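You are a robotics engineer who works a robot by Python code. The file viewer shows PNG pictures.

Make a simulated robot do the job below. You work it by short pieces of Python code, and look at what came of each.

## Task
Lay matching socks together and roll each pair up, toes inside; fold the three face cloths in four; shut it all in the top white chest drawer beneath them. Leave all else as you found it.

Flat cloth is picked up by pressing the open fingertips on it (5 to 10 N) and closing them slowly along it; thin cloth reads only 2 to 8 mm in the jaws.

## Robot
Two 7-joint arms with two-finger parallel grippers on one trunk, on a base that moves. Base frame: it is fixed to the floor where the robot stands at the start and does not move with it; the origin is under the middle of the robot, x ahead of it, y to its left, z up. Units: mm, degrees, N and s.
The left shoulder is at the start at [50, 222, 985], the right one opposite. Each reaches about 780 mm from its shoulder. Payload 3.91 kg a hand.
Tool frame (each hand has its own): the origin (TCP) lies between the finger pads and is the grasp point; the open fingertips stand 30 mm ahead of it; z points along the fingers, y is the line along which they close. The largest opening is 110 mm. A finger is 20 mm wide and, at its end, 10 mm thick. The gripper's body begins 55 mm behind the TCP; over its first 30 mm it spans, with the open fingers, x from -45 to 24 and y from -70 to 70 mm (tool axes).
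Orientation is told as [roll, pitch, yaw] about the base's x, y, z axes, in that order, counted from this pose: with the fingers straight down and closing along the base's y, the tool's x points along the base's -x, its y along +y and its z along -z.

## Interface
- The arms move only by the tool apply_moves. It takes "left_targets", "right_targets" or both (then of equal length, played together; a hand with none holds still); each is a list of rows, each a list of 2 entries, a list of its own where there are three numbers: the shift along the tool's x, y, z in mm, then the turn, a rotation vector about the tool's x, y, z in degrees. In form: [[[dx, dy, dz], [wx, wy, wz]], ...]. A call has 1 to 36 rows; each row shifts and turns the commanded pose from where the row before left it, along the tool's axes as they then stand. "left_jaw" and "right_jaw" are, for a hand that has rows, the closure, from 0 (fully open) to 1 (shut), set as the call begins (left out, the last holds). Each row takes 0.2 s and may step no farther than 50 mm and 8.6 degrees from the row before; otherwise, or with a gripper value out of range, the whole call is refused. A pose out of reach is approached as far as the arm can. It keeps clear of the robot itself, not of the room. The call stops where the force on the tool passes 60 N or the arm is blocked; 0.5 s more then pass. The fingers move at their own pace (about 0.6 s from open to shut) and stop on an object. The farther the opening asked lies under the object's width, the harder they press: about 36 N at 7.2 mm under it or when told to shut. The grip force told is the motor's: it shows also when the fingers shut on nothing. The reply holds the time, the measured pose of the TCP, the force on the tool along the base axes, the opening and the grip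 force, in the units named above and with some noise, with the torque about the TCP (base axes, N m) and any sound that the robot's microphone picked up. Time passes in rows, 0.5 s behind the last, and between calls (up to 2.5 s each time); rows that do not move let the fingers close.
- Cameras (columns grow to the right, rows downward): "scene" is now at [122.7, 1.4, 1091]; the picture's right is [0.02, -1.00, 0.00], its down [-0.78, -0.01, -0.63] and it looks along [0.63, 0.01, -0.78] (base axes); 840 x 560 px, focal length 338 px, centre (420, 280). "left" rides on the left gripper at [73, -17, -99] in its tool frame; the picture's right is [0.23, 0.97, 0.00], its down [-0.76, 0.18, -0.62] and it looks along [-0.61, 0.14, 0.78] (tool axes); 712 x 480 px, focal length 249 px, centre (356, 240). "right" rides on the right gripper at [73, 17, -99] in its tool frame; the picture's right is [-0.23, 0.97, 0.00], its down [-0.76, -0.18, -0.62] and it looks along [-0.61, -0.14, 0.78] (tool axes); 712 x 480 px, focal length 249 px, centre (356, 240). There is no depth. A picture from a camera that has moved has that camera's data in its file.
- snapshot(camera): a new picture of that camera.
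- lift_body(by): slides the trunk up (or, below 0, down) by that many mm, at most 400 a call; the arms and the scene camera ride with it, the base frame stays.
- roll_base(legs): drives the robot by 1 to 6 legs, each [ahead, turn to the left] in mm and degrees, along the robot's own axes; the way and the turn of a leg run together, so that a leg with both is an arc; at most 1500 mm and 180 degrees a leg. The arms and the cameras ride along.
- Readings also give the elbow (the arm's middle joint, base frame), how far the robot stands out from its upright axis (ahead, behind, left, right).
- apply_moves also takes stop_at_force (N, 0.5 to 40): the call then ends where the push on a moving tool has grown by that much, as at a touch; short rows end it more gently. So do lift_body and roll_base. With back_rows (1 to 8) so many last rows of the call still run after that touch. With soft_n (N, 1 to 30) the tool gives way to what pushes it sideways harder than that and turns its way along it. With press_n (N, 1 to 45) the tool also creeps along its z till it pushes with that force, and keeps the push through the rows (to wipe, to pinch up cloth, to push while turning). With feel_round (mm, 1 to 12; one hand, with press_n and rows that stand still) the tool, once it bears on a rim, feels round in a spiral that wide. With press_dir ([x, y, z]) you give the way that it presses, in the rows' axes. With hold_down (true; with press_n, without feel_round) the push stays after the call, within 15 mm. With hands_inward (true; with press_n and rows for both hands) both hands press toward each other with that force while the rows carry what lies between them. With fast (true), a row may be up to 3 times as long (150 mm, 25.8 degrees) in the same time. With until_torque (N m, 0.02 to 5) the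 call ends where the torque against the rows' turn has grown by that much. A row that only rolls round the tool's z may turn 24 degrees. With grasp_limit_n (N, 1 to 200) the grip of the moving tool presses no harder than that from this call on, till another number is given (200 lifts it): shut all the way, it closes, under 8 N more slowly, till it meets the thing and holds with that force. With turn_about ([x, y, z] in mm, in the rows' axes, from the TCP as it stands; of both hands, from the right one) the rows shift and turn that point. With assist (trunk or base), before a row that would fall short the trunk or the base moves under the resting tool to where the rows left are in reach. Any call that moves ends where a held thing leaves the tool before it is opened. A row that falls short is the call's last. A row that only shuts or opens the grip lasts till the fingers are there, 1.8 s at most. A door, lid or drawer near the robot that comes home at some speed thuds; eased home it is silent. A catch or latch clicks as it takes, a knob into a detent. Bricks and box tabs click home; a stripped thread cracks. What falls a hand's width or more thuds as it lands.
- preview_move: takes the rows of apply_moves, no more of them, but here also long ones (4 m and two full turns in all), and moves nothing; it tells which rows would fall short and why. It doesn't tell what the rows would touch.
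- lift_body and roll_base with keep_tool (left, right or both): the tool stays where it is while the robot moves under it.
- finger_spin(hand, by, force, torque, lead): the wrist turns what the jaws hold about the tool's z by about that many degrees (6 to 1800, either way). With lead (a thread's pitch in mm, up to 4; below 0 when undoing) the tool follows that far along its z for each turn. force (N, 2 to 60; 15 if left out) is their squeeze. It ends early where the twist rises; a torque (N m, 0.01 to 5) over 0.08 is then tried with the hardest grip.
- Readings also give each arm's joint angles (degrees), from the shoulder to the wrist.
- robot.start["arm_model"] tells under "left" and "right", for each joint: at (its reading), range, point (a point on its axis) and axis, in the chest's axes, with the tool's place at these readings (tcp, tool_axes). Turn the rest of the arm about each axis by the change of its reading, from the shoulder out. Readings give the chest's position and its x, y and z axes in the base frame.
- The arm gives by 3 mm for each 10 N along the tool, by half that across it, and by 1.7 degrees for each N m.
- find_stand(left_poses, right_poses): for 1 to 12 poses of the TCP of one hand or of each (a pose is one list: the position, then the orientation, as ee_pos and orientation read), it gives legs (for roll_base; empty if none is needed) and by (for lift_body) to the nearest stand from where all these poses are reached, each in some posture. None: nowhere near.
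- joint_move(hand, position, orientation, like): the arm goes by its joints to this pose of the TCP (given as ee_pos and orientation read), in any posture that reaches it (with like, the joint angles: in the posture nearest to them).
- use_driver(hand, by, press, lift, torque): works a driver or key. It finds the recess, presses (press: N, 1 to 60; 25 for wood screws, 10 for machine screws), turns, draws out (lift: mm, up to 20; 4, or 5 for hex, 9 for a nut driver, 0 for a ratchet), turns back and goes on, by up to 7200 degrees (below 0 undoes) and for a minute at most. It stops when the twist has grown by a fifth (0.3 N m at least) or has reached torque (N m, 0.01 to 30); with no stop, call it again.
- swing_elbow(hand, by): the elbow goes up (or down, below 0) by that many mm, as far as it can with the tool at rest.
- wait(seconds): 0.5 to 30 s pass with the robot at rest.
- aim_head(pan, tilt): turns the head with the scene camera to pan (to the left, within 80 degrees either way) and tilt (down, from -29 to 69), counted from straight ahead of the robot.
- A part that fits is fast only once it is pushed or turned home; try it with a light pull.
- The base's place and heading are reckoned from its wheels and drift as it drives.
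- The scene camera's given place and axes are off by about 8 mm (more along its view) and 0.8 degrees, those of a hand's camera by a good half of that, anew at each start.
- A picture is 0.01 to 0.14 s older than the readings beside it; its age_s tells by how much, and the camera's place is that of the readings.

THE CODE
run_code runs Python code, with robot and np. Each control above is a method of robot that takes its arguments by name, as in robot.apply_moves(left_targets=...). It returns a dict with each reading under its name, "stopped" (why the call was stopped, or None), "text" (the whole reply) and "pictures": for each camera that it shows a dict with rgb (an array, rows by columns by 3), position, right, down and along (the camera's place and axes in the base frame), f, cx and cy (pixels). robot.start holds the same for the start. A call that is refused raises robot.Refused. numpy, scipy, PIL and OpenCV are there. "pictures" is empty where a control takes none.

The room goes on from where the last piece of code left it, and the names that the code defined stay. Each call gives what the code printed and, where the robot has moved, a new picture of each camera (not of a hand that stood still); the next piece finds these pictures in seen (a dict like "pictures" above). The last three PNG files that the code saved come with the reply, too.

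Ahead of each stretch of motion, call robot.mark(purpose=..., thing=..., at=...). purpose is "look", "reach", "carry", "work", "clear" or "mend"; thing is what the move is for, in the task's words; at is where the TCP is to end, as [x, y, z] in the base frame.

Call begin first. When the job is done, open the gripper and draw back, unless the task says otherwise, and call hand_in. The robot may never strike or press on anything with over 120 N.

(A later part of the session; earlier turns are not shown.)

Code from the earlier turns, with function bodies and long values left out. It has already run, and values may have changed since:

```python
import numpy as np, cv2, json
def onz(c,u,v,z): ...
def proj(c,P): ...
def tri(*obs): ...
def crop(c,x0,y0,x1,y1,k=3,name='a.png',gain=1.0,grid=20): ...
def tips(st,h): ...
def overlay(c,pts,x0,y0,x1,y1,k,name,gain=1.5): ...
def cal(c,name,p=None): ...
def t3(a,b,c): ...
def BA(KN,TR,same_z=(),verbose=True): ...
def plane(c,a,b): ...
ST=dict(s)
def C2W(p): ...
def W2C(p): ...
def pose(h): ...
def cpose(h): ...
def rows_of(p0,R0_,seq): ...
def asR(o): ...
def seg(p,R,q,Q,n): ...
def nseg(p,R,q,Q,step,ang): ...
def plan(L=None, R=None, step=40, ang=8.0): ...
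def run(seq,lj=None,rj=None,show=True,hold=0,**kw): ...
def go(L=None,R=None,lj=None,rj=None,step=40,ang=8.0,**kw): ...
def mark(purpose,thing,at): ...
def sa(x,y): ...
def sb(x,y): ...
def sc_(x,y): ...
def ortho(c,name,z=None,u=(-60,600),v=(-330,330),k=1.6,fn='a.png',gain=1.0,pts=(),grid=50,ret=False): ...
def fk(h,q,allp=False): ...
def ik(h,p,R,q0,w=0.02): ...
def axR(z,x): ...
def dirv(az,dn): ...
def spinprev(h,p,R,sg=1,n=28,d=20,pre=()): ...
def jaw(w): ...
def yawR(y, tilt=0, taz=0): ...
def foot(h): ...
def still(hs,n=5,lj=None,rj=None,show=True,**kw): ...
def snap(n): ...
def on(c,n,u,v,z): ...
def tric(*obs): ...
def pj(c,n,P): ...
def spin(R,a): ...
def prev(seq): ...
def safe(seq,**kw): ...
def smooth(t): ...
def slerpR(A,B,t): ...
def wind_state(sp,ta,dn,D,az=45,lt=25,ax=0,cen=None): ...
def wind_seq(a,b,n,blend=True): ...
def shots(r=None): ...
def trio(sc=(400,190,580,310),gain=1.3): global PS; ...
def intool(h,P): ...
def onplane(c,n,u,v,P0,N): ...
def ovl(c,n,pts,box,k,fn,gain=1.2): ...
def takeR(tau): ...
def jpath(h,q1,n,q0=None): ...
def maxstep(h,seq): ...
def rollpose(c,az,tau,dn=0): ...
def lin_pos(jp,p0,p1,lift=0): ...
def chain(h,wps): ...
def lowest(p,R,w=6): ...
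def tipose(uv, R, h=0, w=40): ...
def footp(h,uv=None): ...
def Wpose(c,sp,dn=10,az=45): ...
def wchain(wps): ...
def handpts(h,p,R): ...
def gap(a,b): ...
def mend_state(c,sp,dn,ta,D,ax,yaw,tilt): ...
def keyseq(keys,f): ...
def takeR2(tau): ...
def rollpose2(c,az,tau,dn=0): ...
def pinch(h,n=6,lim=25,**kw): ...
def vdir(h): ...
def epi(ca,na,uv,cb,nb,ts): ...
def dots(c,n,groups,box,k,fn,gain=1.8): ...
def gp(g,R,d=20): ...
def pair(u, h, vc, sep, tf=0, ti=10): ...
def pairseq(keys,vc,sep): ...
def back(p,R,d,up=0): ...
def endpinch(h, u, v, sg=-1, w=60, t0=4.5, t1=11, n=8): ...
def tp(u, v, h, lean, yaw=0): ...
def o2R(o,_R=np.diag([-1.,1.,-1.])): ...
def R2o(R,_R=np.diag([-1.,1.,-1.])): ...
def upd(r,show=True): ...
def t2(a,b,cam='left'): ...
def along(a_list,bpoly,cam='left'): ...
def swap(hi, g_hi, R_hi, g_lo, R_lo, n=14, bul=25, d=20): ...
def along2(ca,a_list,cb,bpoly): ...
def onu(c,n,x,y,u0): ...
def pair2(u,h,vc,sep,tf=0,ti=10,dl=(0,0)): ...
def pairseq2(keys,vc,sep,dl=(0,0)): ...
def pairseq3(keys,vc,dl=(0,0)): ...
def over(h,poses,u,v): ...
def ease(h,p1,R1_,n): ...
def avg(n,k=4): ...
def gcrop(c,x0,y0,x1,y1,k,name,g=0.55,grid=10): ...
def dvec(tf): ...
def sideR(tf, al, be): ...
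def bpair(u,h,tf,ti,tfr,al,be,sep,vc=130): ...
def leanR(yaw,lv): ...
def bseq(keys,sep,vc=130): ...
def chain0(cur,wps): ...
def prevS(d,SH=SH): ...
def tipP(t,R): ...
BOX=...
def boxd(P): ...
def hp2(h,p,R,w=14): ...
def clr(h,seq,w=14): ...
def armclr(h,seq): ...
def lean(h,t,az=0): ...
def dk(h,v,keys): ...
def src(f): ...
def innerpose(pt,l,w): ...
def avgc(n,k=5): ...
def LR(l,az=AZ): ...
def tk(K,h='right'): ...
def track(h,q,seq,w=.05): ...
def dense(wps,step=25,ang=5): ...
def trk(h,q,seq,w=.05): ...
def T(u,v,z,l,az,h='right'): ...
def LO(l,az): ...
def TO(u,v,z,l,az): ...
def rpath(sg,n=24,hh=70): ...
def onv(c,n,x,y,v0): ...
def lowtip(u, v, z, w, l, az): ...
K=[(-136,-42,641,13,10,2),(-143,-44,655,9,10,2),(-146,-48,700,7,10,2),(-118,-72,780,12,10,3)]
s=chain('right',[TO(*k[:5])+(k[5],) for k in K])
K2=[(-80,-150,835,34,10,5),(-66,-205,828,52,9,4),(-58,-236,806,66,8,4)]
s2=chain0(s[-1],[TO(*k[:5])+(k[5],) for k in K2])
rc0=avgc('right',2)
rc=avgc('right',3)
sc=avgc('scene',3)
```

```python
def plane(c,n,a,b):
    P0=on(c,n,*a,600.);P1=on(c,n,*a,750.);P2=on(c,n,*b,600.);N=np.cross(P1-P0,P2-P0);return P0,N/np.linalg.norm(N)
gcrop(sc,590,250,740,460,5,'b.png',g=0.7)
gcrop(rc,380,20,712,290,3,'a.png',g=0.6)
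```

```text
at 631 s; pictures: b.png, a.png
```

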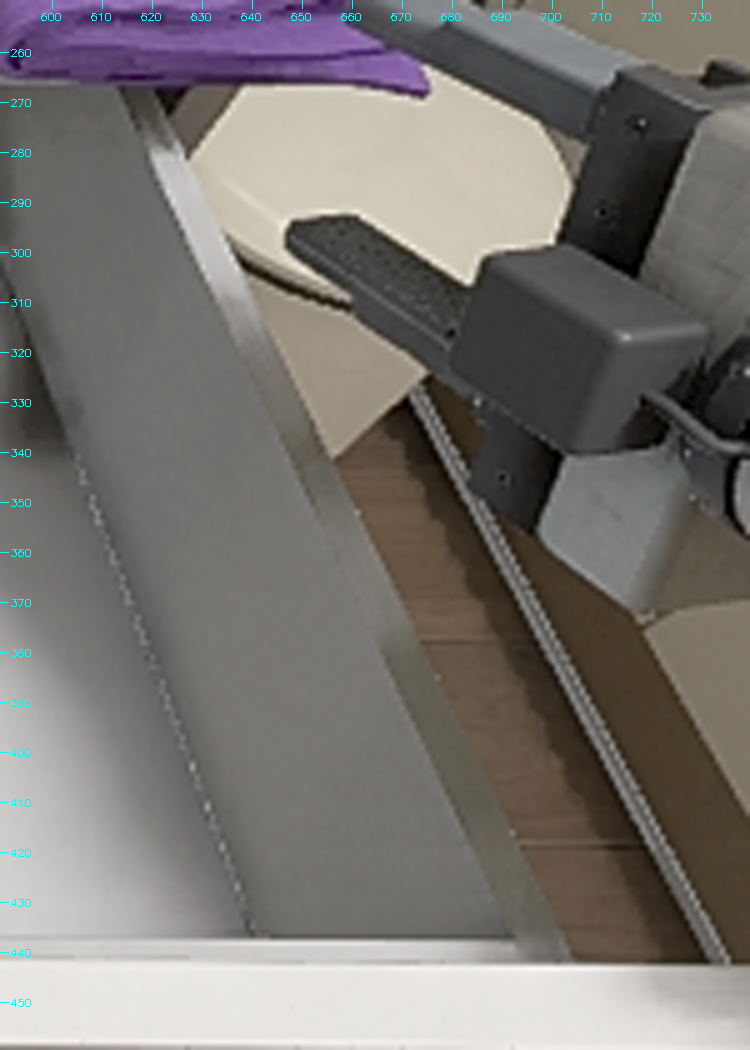

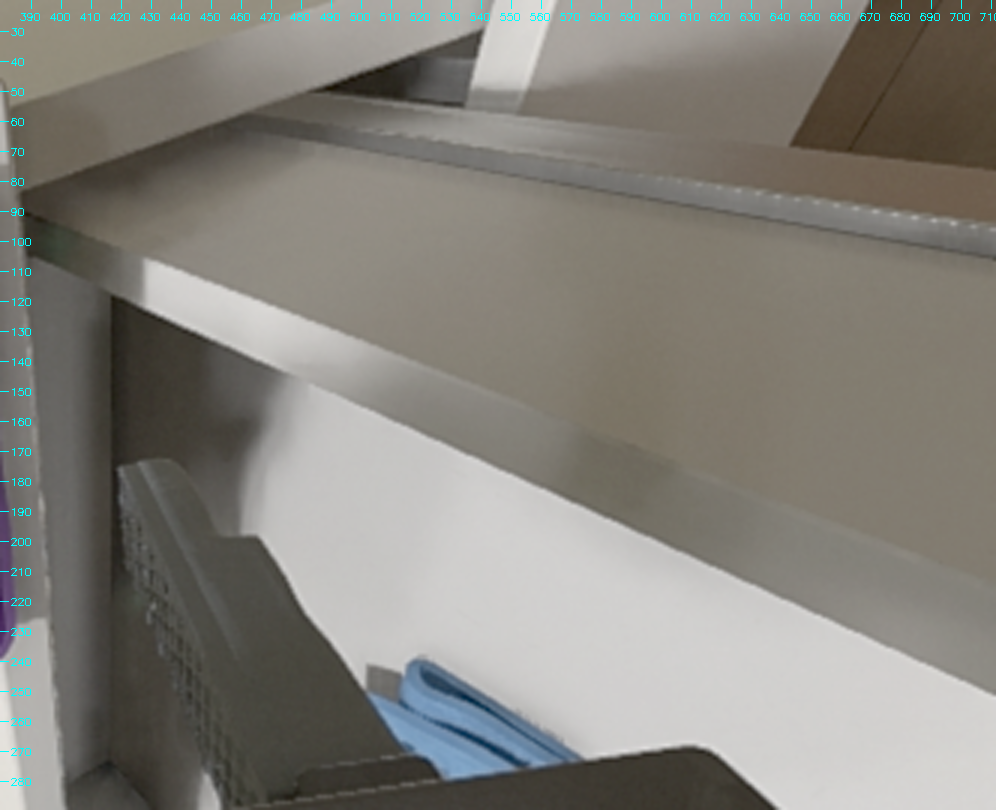

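```python
for nm,(a,b),pts in [('inner',((619.5,281),(692.5,437)),[(440,128),(600,200),(700,247)]),('outer',((627,281),(701.5,437)),[(440,110),(600,171),(700,210)])]:
    P0,N=plane(sc,'scene',a,b)
    print(nm,[onplane(rc,'right',*xy,P0,N).round(1) for xy in pts])
print('floor line',[on(sc,'scene',*xy,619).round() for xy in [(606,344),(640,436)]])
```

```text
inner [array([ -16.2, -234.4,  723.7]), array([-123.6, -234.5,  724.3]), array([-156.1, -234.2,  724.9])]
outer [array([ -14.9, -246.6,  723.7]), array([-117.8, -246.2,  724. ]), array([-148.9, -245.9,  724.3])]
floor line [array([ -64., -236.,  619.]), array([-217., -236.,  619.])]
at 631 s; pictures: none, as the robot has not moved
```

```python
BOX['rwall']=((-260,10),(-247,-234),(600,725));BOX['lwall']=((-260,10),(228,241),(600,725));ZF=619
AZ=6;LG=65
def uptip(u,v,z,w,l=LG,az=None):
    R=LO(l,AZ if az is None else az);return (np.array([u,v,z],float)-R@np.array([0,-w/2,30.]),R)
w=47
s=chain('right',[uptip(-25,-247,822,w)+(2,),uptip(10,-247,817,w)+(3,)])
for a in s[-1:]+[uptip(10,-247,797,w)]:
    print((a[0]+a[1]@np.array([0,w/2,30])).round(1),(a[0]+a[1]@np.array([0,w/2+10,30])).round(1),clr('right',[a],w))
r=safe({'right':s},rj=jaw(w),show=False)
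r=run({'right':chain('right',[uptip(10,-247,792,w)+(6,)])},stop_at_force=5)
p,R=cpose('right');w=ST['right_opening'];print('upper',(p+R@np.array([0,-w/2,30])).round(1),'lower',(p+R@np.array([0,w/2,30])).round(1))
rc=avgc('right',3)
gcrop(rc,230,40,480,320,3.6,'a.png',g=0.5)
```

```text
[  -9.8 -249.1  774.4] [ -14.  -249.5  765.3] {'panel': 97, 'fwall': 112, 'lwall': 444, 'rwall': 40, 'slab': 1, 'handle': 209}
[  -9.8 -249.1  754.4] [ -14.  -249.5  745.3] {'panel': 79, 'fwall': 100, 'lwall': 443, 'rwall': 20, 'slab': 0, 'handle': 199}
t 633.9 stopped None
  left c [134.2 161.2 908.1] o [-32.8  23.3  90. ] F [2.8, -2.9, 0.0] open 95.0 gf 0.1 q [98, 30, -101, 81, -98, 47, -26]
  right c [ -27.1 -251.   784.9] o [-65.5   0.   95.9] F [0.5, 2.2, 4.8] open 47.0 gf 0.5 q [51, 81, -88, 120, -23, -35, 15]
upper [   9.8 -247.1  793.8] lower [  -9.6 -249.2  751.1]
at 634 s; pictures: scene, right, a.png
```

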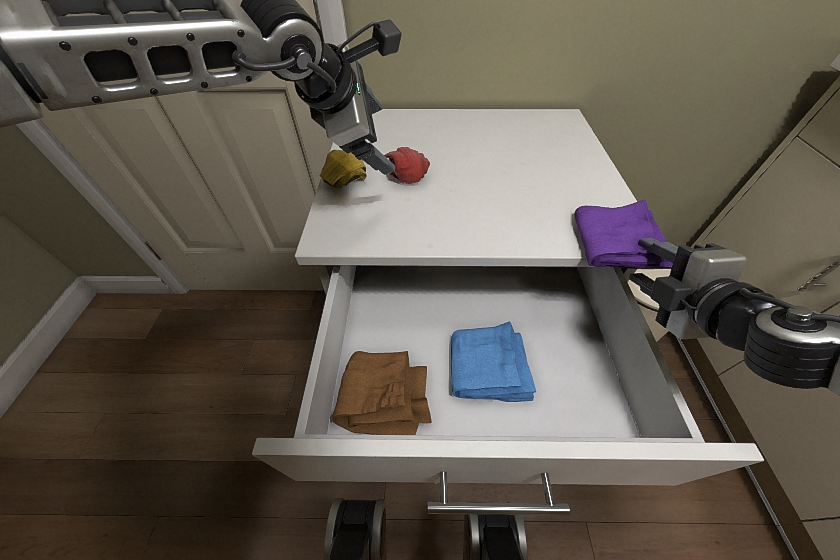

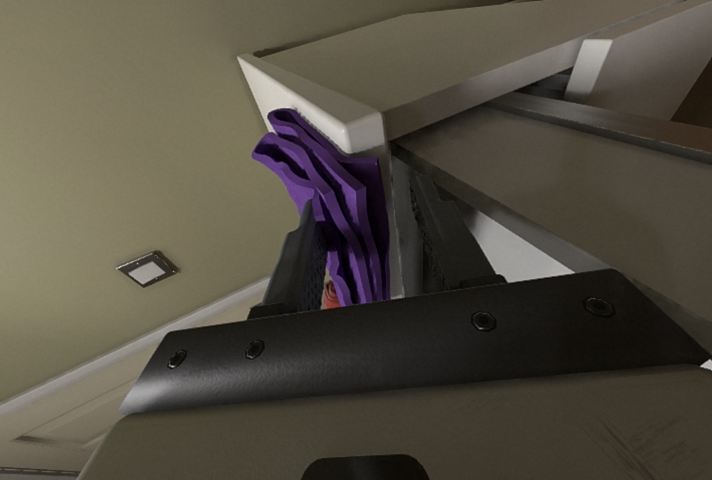

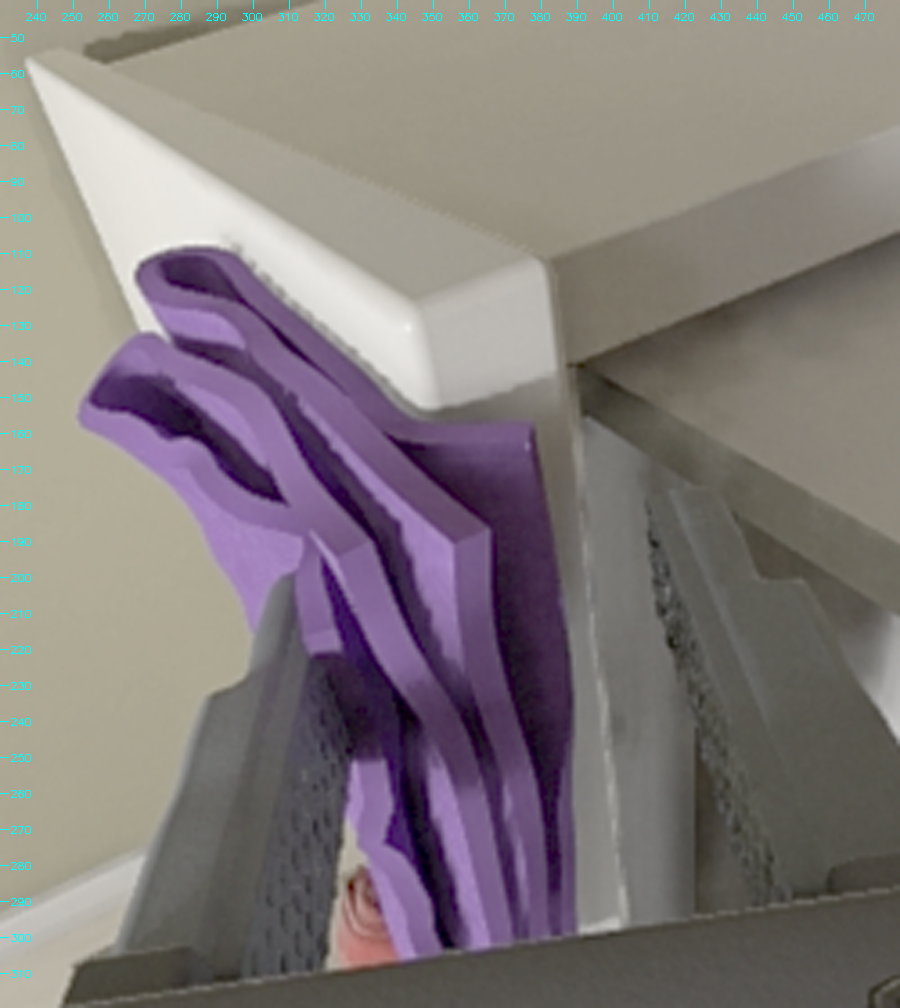

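```python
for nm,xy,v0 in [('L4c',(377,159),-279),('L4@-255',(383,197),-258),('L4@-245',(387,222),-245),('L3c',(362,189),-278),('L2c',(327,193),-276),('L1c',(318,218),-260),('slab top edge',(350,150),-281)]:
    print(nm,onv(rc,'right',*xy,v0).round(1))
```

```text
L4c [ -19.6 -279.   773.2]
L4@-255 [ -17.2 -258.   771.8]
L4@-245 [ -20.4 -245.   773. ]
L3c [ -33.6 -278.   787.4]
L2c [ -23.5 -276.   798.2]
L1c [ -14.1 -260.   803.9]
slab top edge [  -7.  -281.   779.4]
at 634 s; pictures: none, as the robot has not moved
```

```python
s=chain('right',[uptip(6.5,-247,795.5,32)+(2,),uptip(2,-247,796,22)+(2,),uptip(-2,-247,796.5,12)+(2,)])
r=run({'right':s},rj=1,hold=3,grasp_limit_n=10)
r=still(['right'],3,rj=1,grasp_limit_n=25)
rc=avgc('right',3)
gcrop(rc,250,90,450,310,4.5,'a.png',g=0.45)
```

```text
t 636.1 stopped None
  left c [134.3 161.2 908.1] o [-32.8  23.3  90. ] F [2.9, -2.8, -0.1] open 95.0 gf 0.1 q [98, 30, -101, 81, -98, 47, -26]
  right c [ -31.2 -250.4  803.4] o [-64.5   0.2  95.9] F [-0.5, 4.2, 1.8] open 18.0 gf 0.7 q [53, 84, -88, 123, -15, -35, 9]
t 637.2 stopped None
  left c [134.3 161.2 908. ] o [-32.8  23.3  90. ] F [2.8, -2.9, 0.0] open 95.0 gf 0.0 q [98, 30, -101, 81, -98, 47, -26]
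  right c [ -31.  -250.2  803.2] o [-64.6   0.2  95.8] F [-0.4, 3.7, 3.2] open 10.3 gf 19.6 q [53, 83, -88, 123, -16, -35, 9]
at 637 s; pictures: scene, right, a.png
```

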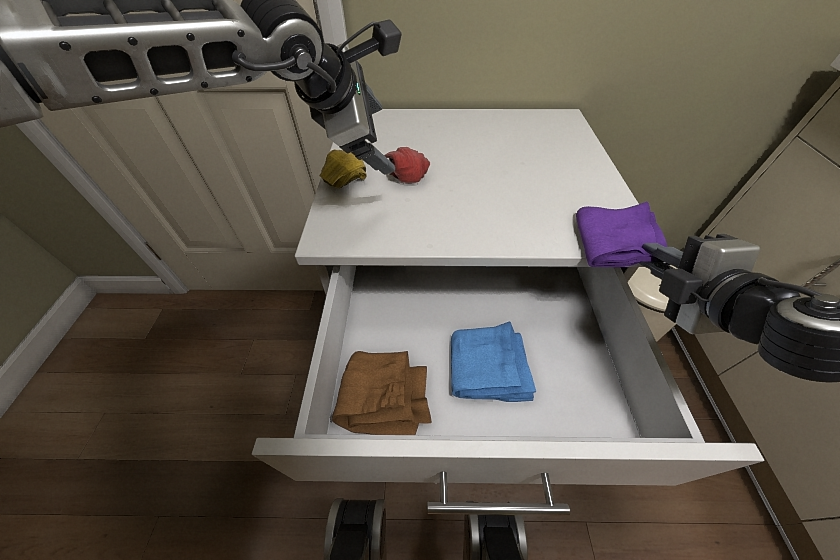

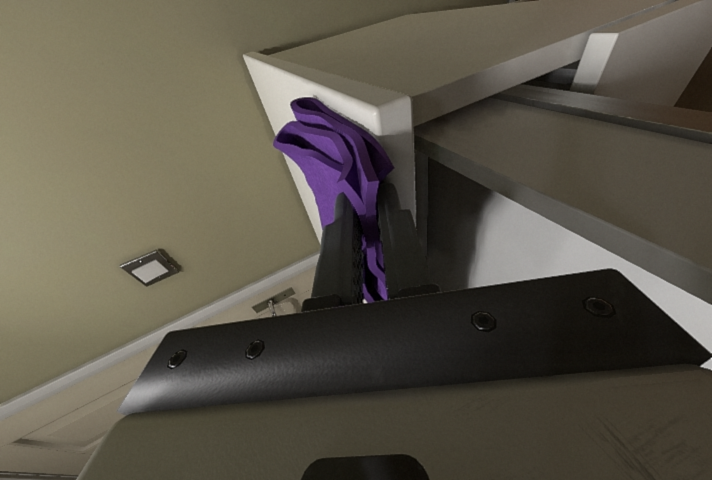

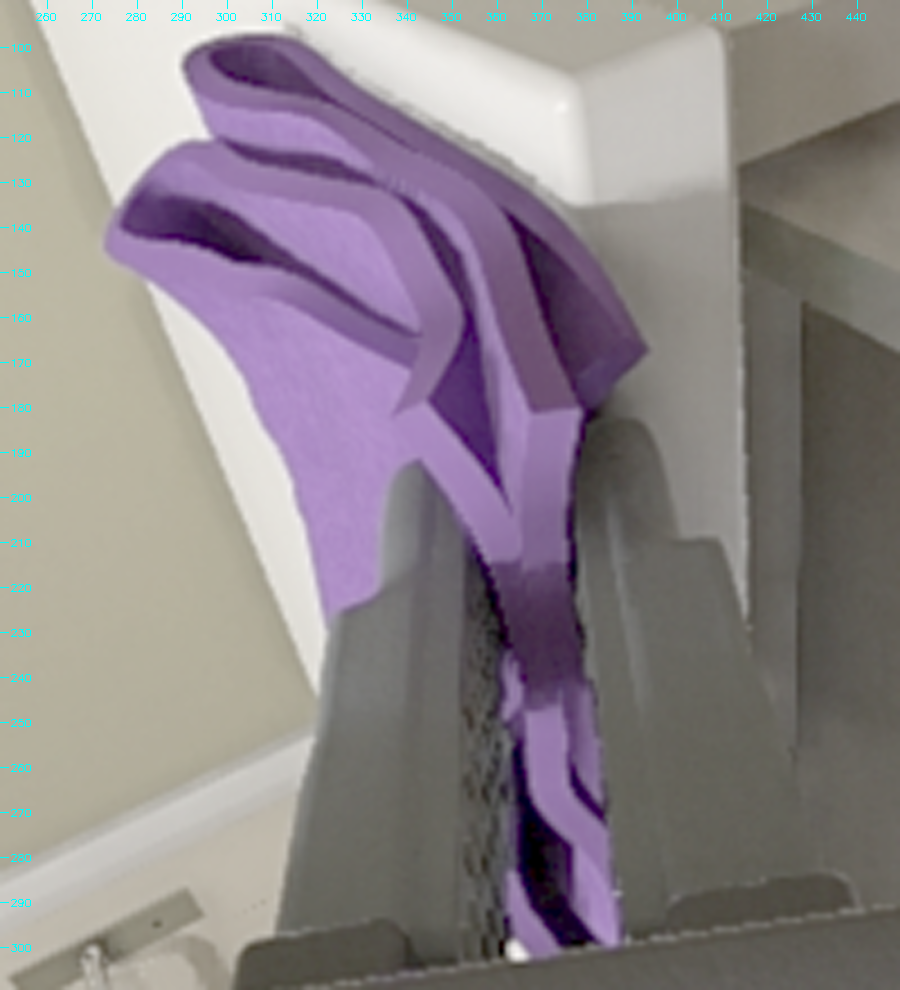

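```python
p,R=cpose('right')
for nm,xy,v0 in [('L4c',(392,167),-278),('L4 at finger',(380,181),-259),('L4 at finger',(380,181),-264),('L3c',(372,181),-277),('L2c',(341,181),-275)]:
    P=onv(rc,'right',*xy,v0);print(nm,P.round(1),(R.T@(P-p)).round(1))
w=ST['right_opening']
for x in (10,-10):
    print(x,[np.round(pj(rc,'right',p+R@np.array([x,w/2,z])),0).tolist() for z in (30,20,10,0)])
rc=avgc('right',8);gcrop(rc,335,145,415,245,10,'a.png',g=0.35)
```

```text
L4c [ -33.2 -278.   790.3] [27.4 13.9  1.1]
L4 at finger [ -10.5 -259.   785. ] [10.7  8.1 25.5]
L4 at finger [ -17.9 -264.   788.6] [15.   8.2 16.8]
L3c [ -34.9 -277.   800.4] [26.2  5.5 -4.7]
L2c [ -22.8 -275.   808.5] [25.5 -7.2  2.9]
10 [[374.0, 180.0], [375.0, 189.0], [376.0, 199.0], [378.0, 210.0]]
-10 [[381.0, 211.0], [382.0, 221.0], [384.0, 232.0], [385.0, 245.0]]
at 637 s; pictures: a.png
```

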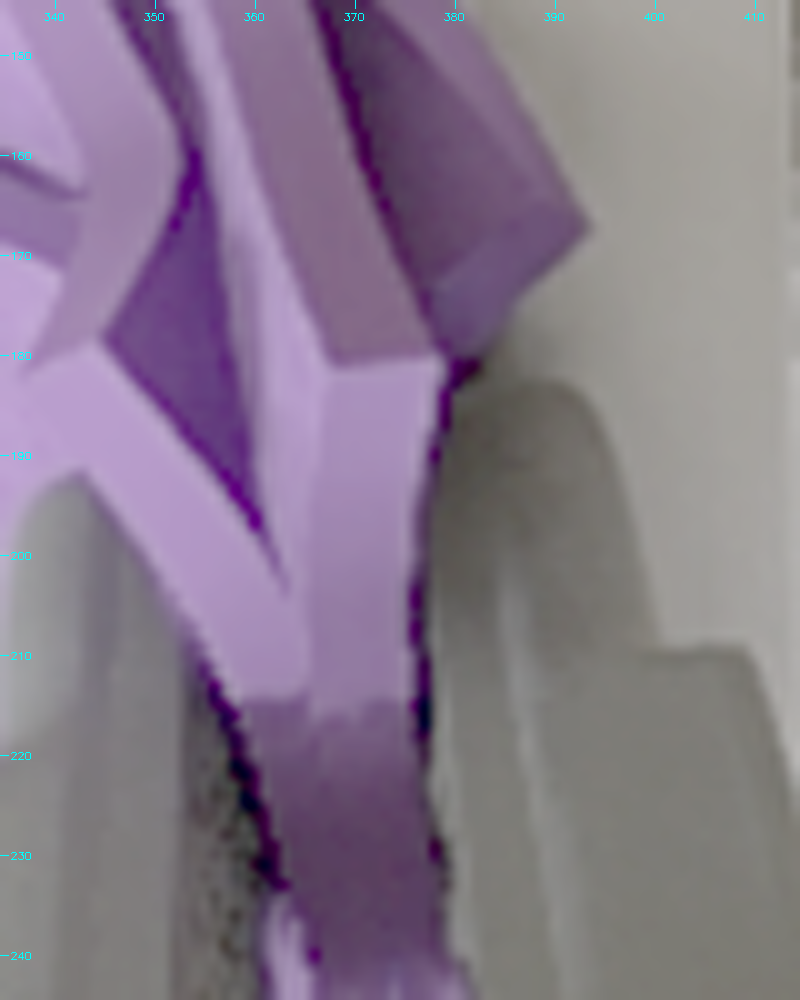

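```python
K=[(8,-237,838,55,7,4),(22,-220,893,42,8,4),(18,-200,940,32,8,4),(-20,-165,942,28,8,3),(-54,-142,905,26,8,3)]
s=chain('right',[TO(*k[:5])+(k[5],) for k in K])
K2=[(-52,-140,850,26,8,2),(-48,-143,775,28,8,3),(-30,-145,735,32,8,3),(-44,-150,708,29,8,2),(-72,-163,682,24,6,3),(-100,-177,662,21,4,3),(-122,-188,650,18,3,3)]
s2=chain0(s[-1],[TO(*k[:5])+(k[5],) for k in K2])
print(maxstep('right',s),clr('right',s2),prev({'right':s+s2}))
mark('carry','purple face cloth',TO(-131,-192,639,16,3)[0])
r=safe({'right':s})
rc=avgc('right',2);sc=avgc('scene',2)
gcrop(rc,230,30,500,300,4,'a.png',g=0.45)
```

```text
(np.float64(18.144675031667326), np.float64(3.2595600380287593)) {'panel': 26, 'fwall': 25, 'lwall': 342, 'rwall': 15, 'slab': 14, 'handle': 90} True
t 641.6 stopped None
  left c [134.3 161.1 908.1] o [-32.8  23.3  90. ] F [1.6, -1.9, -0.7] open 95.0 gf 0.1 q [98, 30, -101, 81, -98, 47, -26]
  right c [ -67.5 -144.   931.4] o [-25.8  -0.3  98. ] F [1.5, 0.0, 1.5] open 10.1 gf 21.7 q [93, 64, -81, 128, 77, -83, -35]
at 642 s; pictures: scene, right, a.png
```

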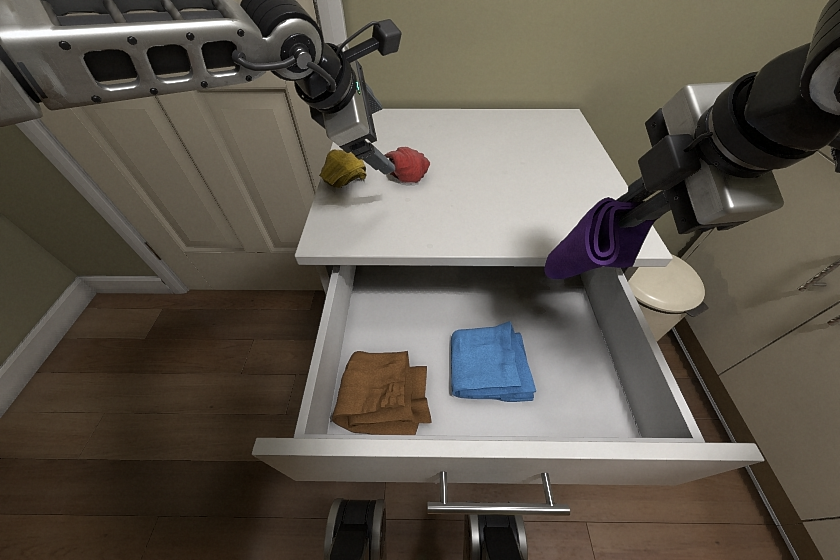

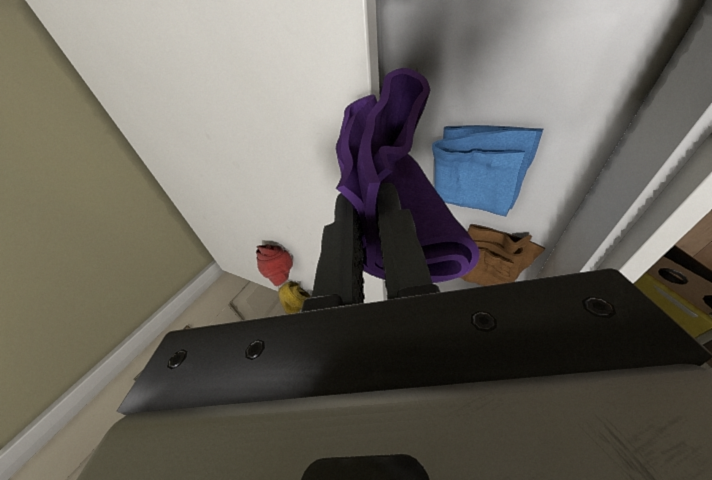

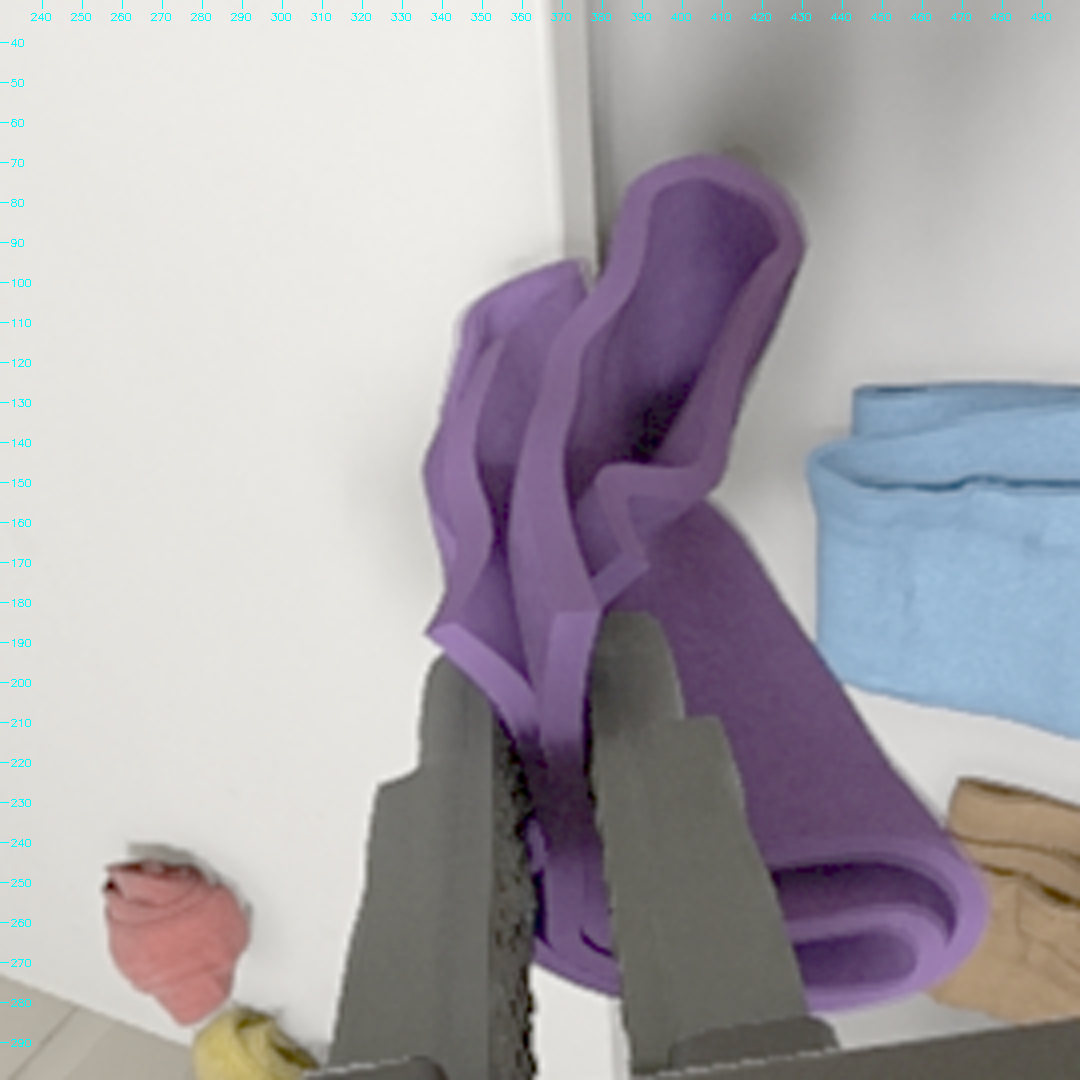

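```python
p,R=cpose('right');t=p+30*R[:,2];print(t)
gcrop(sc,535,185,665,295,7,'b.png',g=0.45)
for nm,a,b in [('far-left',(548,277),(405,153)),('front-left',(602,265),(476,258)),('low far-right',(628,266),(428,85))]:
    P=tric((sc,'scene',*a),(rc,'right',*b));print(nm,P,(P[0]-t).round())
```

```text
[ -54.6 -142.1  904.4]
far-left (array([ -31.3, -101.9,  761.5]), [1.5, 1.5]) [  23.   40. -143.]
front-left (array([-117. , -101.5,  889.2]), [1.5, 1.5]) [-62.  41. -15.]
low far-right (array([ -64.9, -178.5,  826.5]), [0.6, 0.6]) [-10. -36. -78.]
at 642 s; pictures: b.png
```

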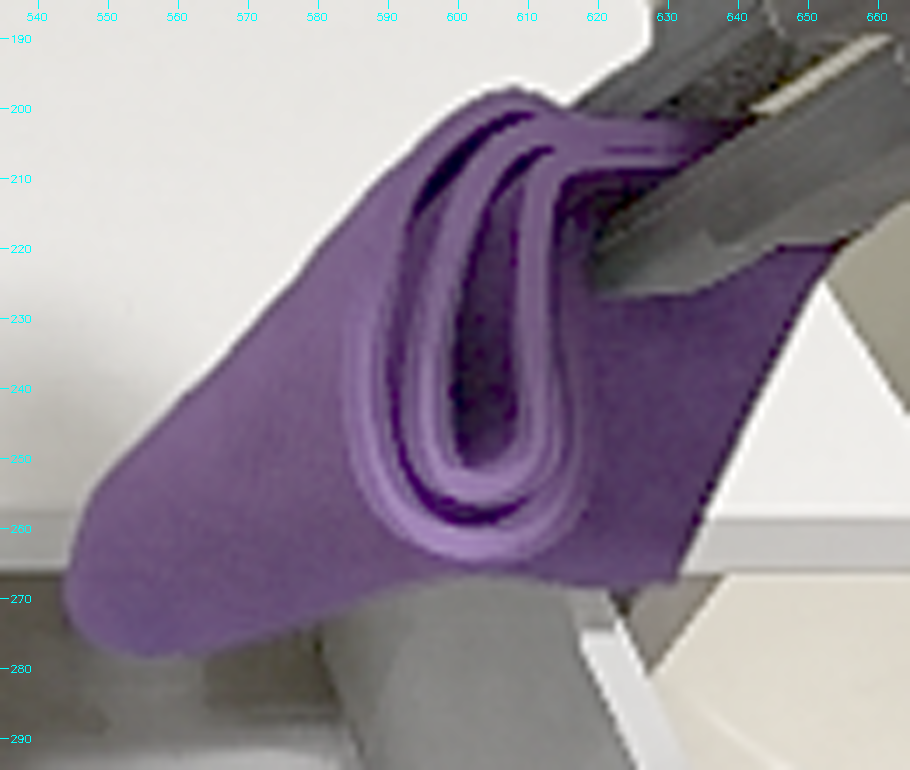

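```python
K2=[(-54,-136,850,26,2,2),(-50,-132,785,28,-5,3),(-36,-131,742,31,-10,3),(-50,-142,710,28,-10,2),(-78,-156,684,24,-8,3),(-103,-170,665,21,-4,3),(-119,-183,653,19,0,2)]
s2=chain('right',[TO(*k[:5])+(k[5],) for k in K2])
print(clr('right',s2),armclr('right',s2))
if min(clr('right',s2).values())>=9:
    r=safe({'right':s2})
rc=avgc('right',2);sc=avgc('scene',2)
gcrop(rc,200,40,500,300,3.6,'a.png',g=0.45)
gcrop(sc,500,290,660,420,6,'b.png',g=0.5)
```

```text
{'panel': 29, 'fwall': 29, 'lwall': 301, 'rwall': 17, 'slab': 15, 'handle': 87} (125, array([  64.,   67., -103.,  123.,   39.,  -59.,  -17.]), array([-321., -408.,  985.]))
t 647.0 stopped None
  left c [134.3 161.2 908. ] o [-32.8  23.3  90. ] F [1.9, -2.1, -0.6] open 95.0 gf 0.0 q [98, 30, -101, 81, -98, 47, -26]
  right c [-128.  -184.2  681.8] o [-19.1   0.1  90.1] F [0.9, 0.3, -0.3] open 10.1 gf 21.7 q [63, 67, -102, 123, 39, -60, -18]
at 647 s; pictures: scene, right, a.png, b.png
```

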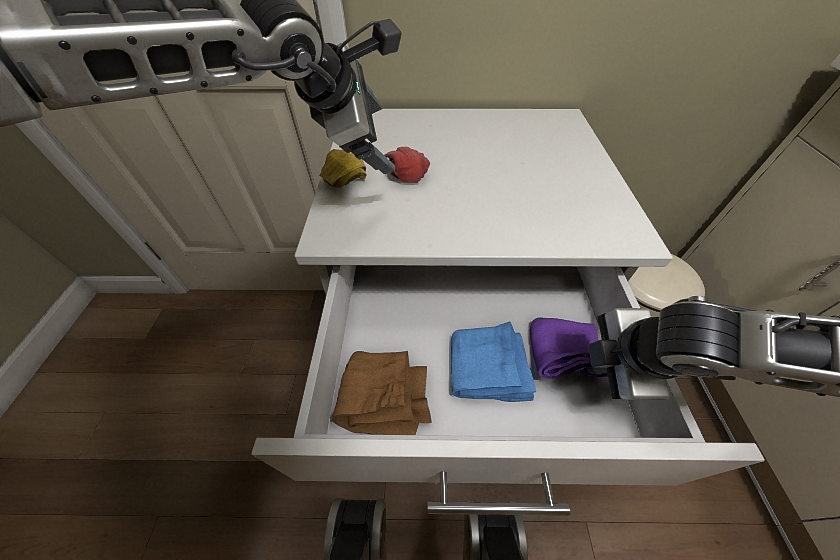

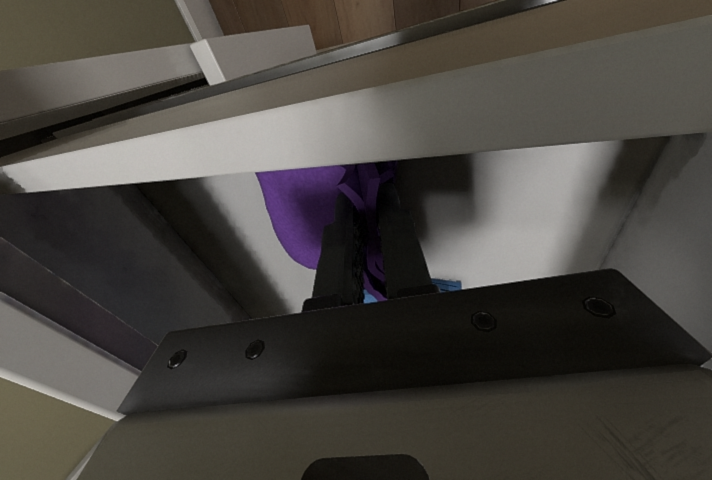

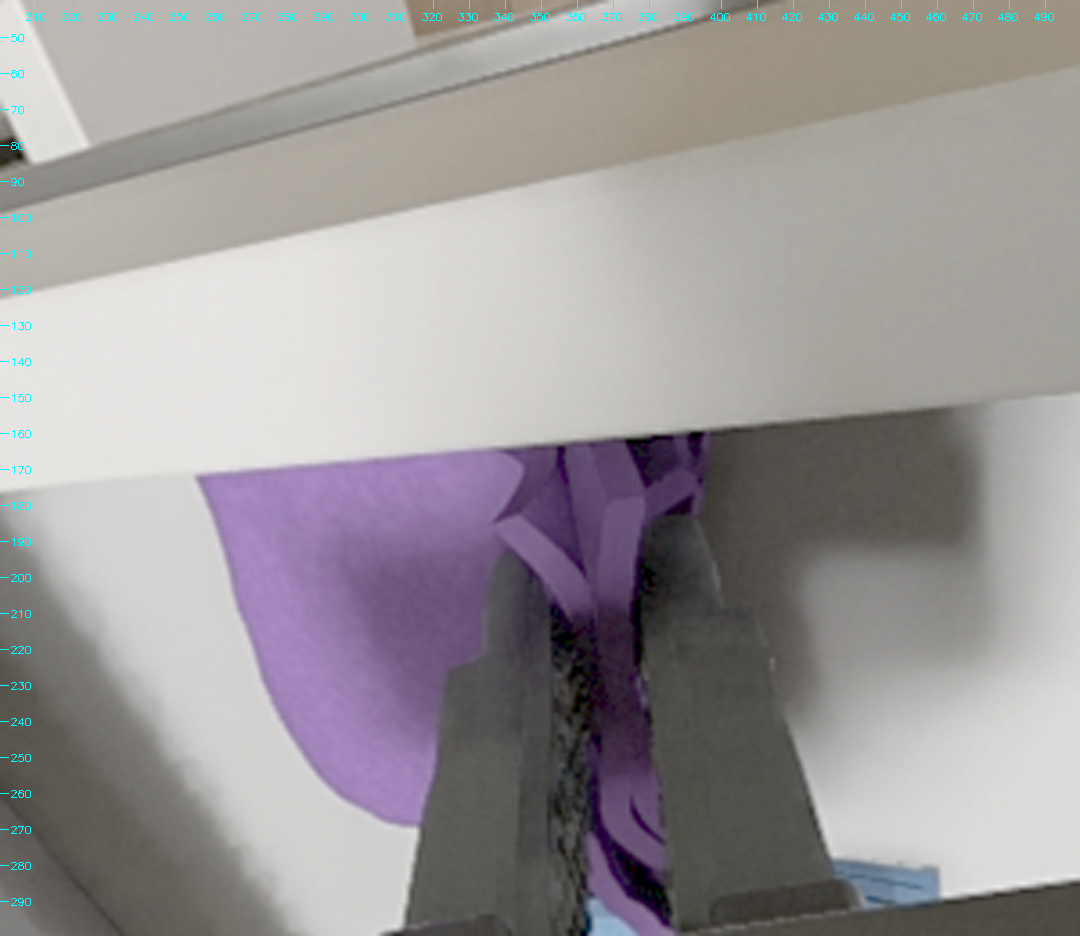

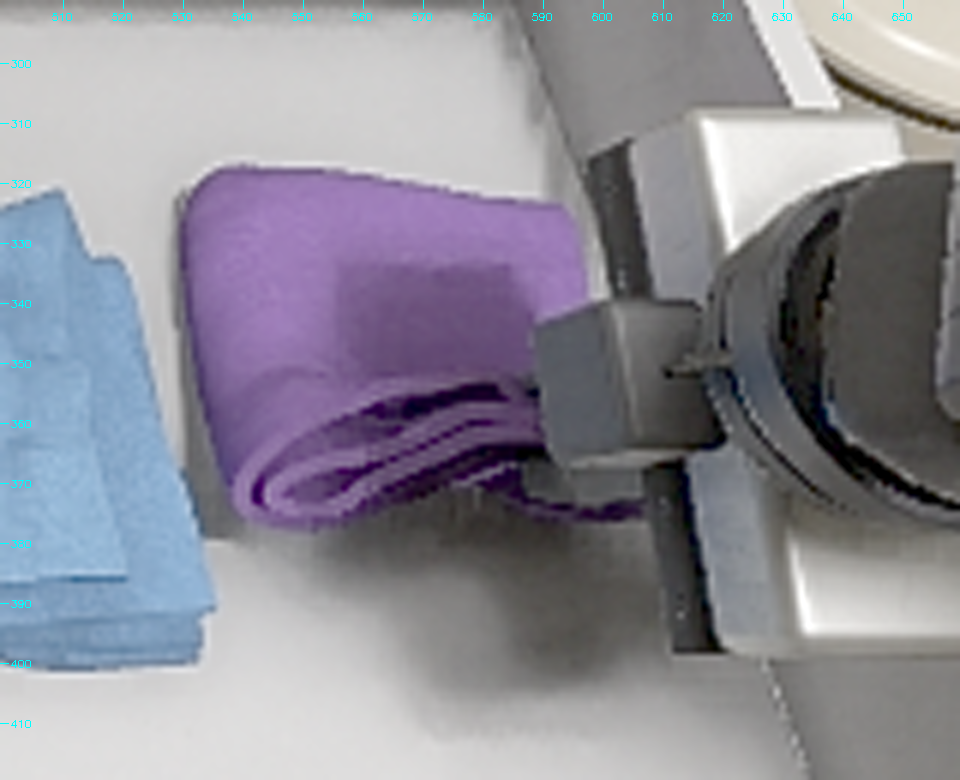

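```python
s=chain('right',[TO(-130,-189,648,16,0)+(2,),TO(-139,-191,642,13,0)+(2,)])
print(clr('right',s))
assert min(clr('right',s).values())>=7
r=run({'right':s})
K=[(-143,-191,645,11,0,2),(-150,-190,660,7,0,2),(-152,-188,705,6,0,2),(-135,-185,775,10,0,3)]
s=chain('right',[TO(*k[:5])+(k[5],) for k in K])
print(clr('right',s,44))
mark('clear','purple face cloth',s[-1][0])
r=safe({'right':s},rj=jaw(44),grasp_limit_n=200)
rc=avgc('right',3);sc=avgc('scene',3)
gcrop(sc,500,290,660,430,6,'b.png',g=0.5)
ortho(rc,'right',z=630,u=(-220,0),v=(-250,-50),k=4,fn='c.png',gain=2.2,grid=20)
```

```text
{'panel': 22, 'fwall': 18, 'lwall': 369, 'rwall': 13, 'slab': 77, 'handle': 83}
t 648.4 stopped None
  left c [134.3 161.2 908.1] o [-32.8  23.3  90. ] F [1.9, -2.1, -0.6] open 95.0 gf 0.0 q [98, 30, -101, 81, -98, 47, -26]
  right c [-144.9 -191.   672. ] o [-13.5  -0.1  90. ] F [2.3, 0.7, 4.7] open 10.1 gf 21.9 q [63, 68, -102, 122, 46, -60, -22]
{'panel': 23, 'fwall': 17, 'lwall': 373, 'rwall': 16, 'slab': 84, 'handle': 83}
t 650.7 stopped None
  left c [134.3 161.1 907.9] o [-32.8  23.3  90. ] F [1.7, -2.3, -1.1] open 95.0 gf 0.2 q [98, 30, -101, 81, -98, 47, -26]
  right c [-139.8 -183.9  804.1] o [-9.6  0.1 90.1] F [0.4, -0.2, 1.7] open 44.2 gf 0.1 q [80, 72, -92, 132, 71, -79, -29]
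at 651 s; pictures: scene, right, b.png, c.png
```

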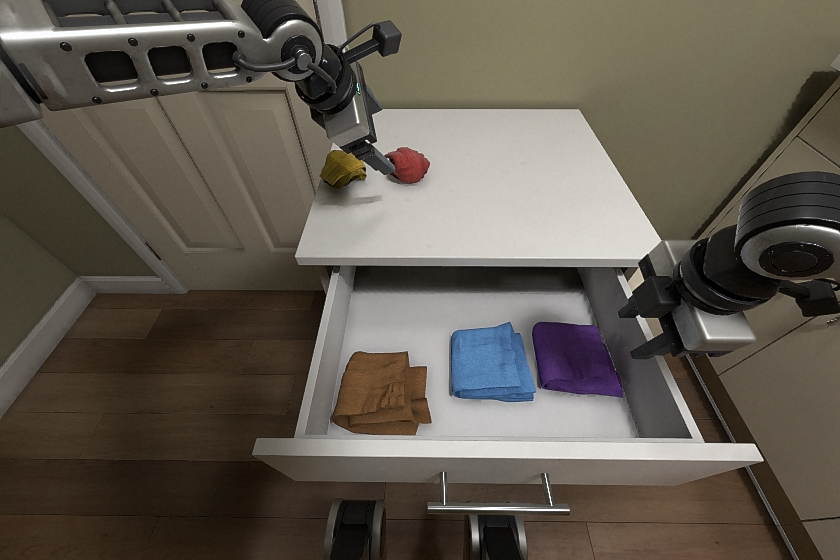

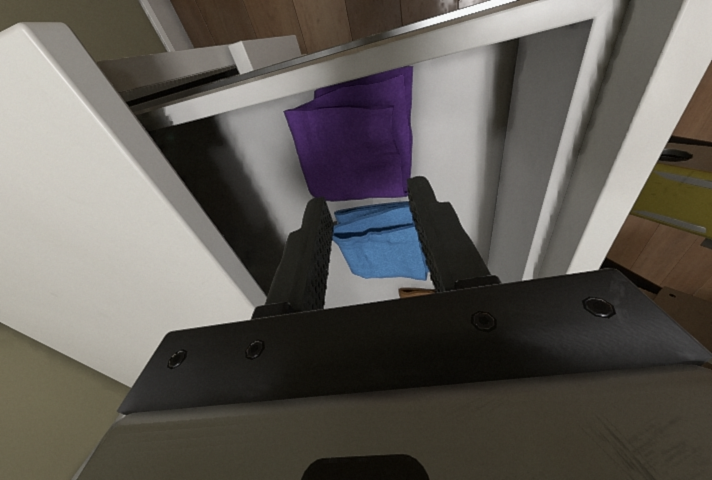

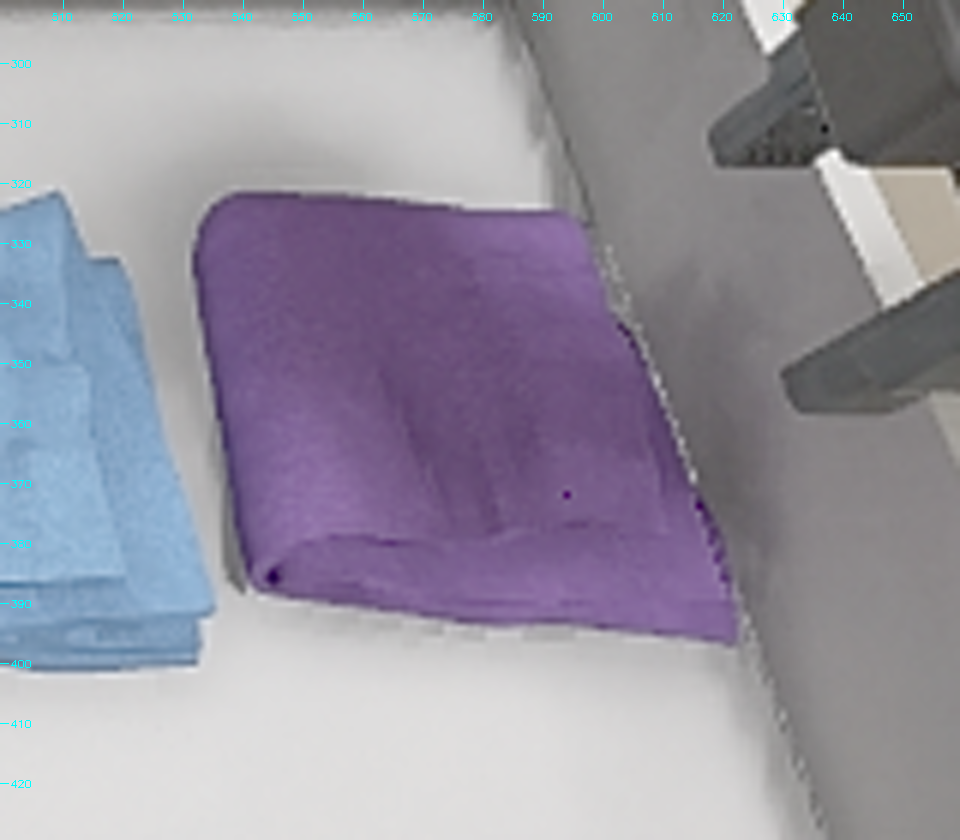

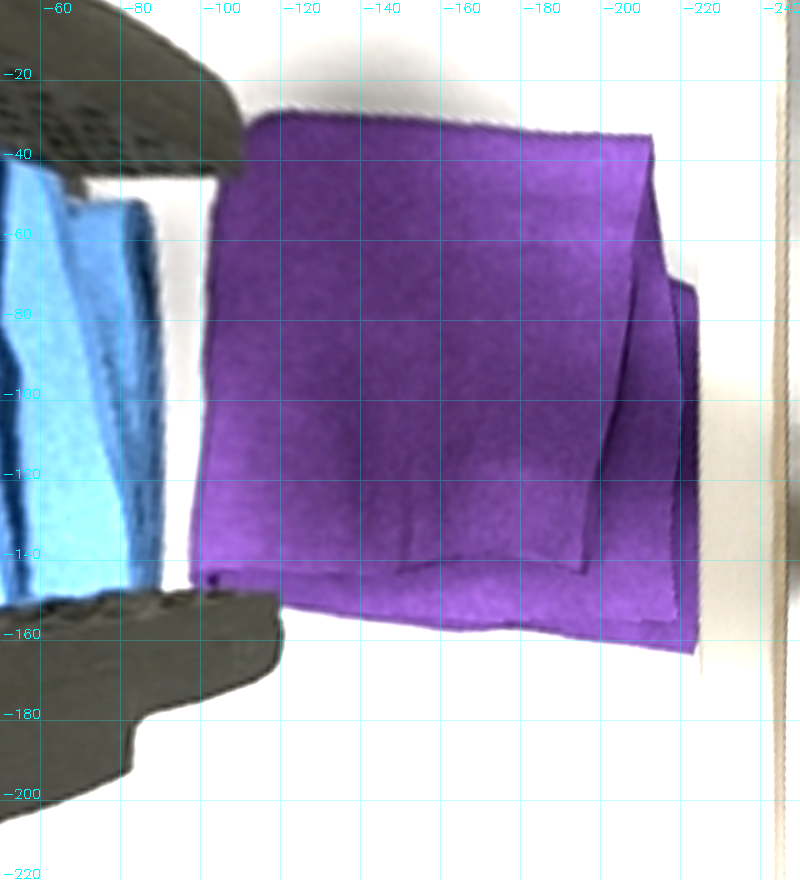

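```python
rc=avgc('right',10);sc=avgc('scene',10)
gcrop(rc,275,50,430,210,6.5,'a.png',g=0.33)
gcrop(sc,570,315,640,405,12,'b.png',g=0.35)
for nm,a,b in [('L3c',(622.5,396.5),(412,66)),('L2c',(621,389),(406,78)),('L1c',(610,377),(392,108)),('up far',(595,325),(285,111))]:
    print(nm,tric((sc,'scene',*a),(rc,'right',*b)))
```

```text
L3c (array([-162.8, -223.9,  632.7]), [0.0, 0.0])
L2c (array([-156.9, -218. ,  646.5]), [0.6, 0.6])
L1c (array([-143.3, -200.6,  658.9]), [0.8, 0.8])
up far (array([ -41.3, -214.9,  644.1]), [0.7, 0.7])
at 651 s; pictures: a.png, b.png
```

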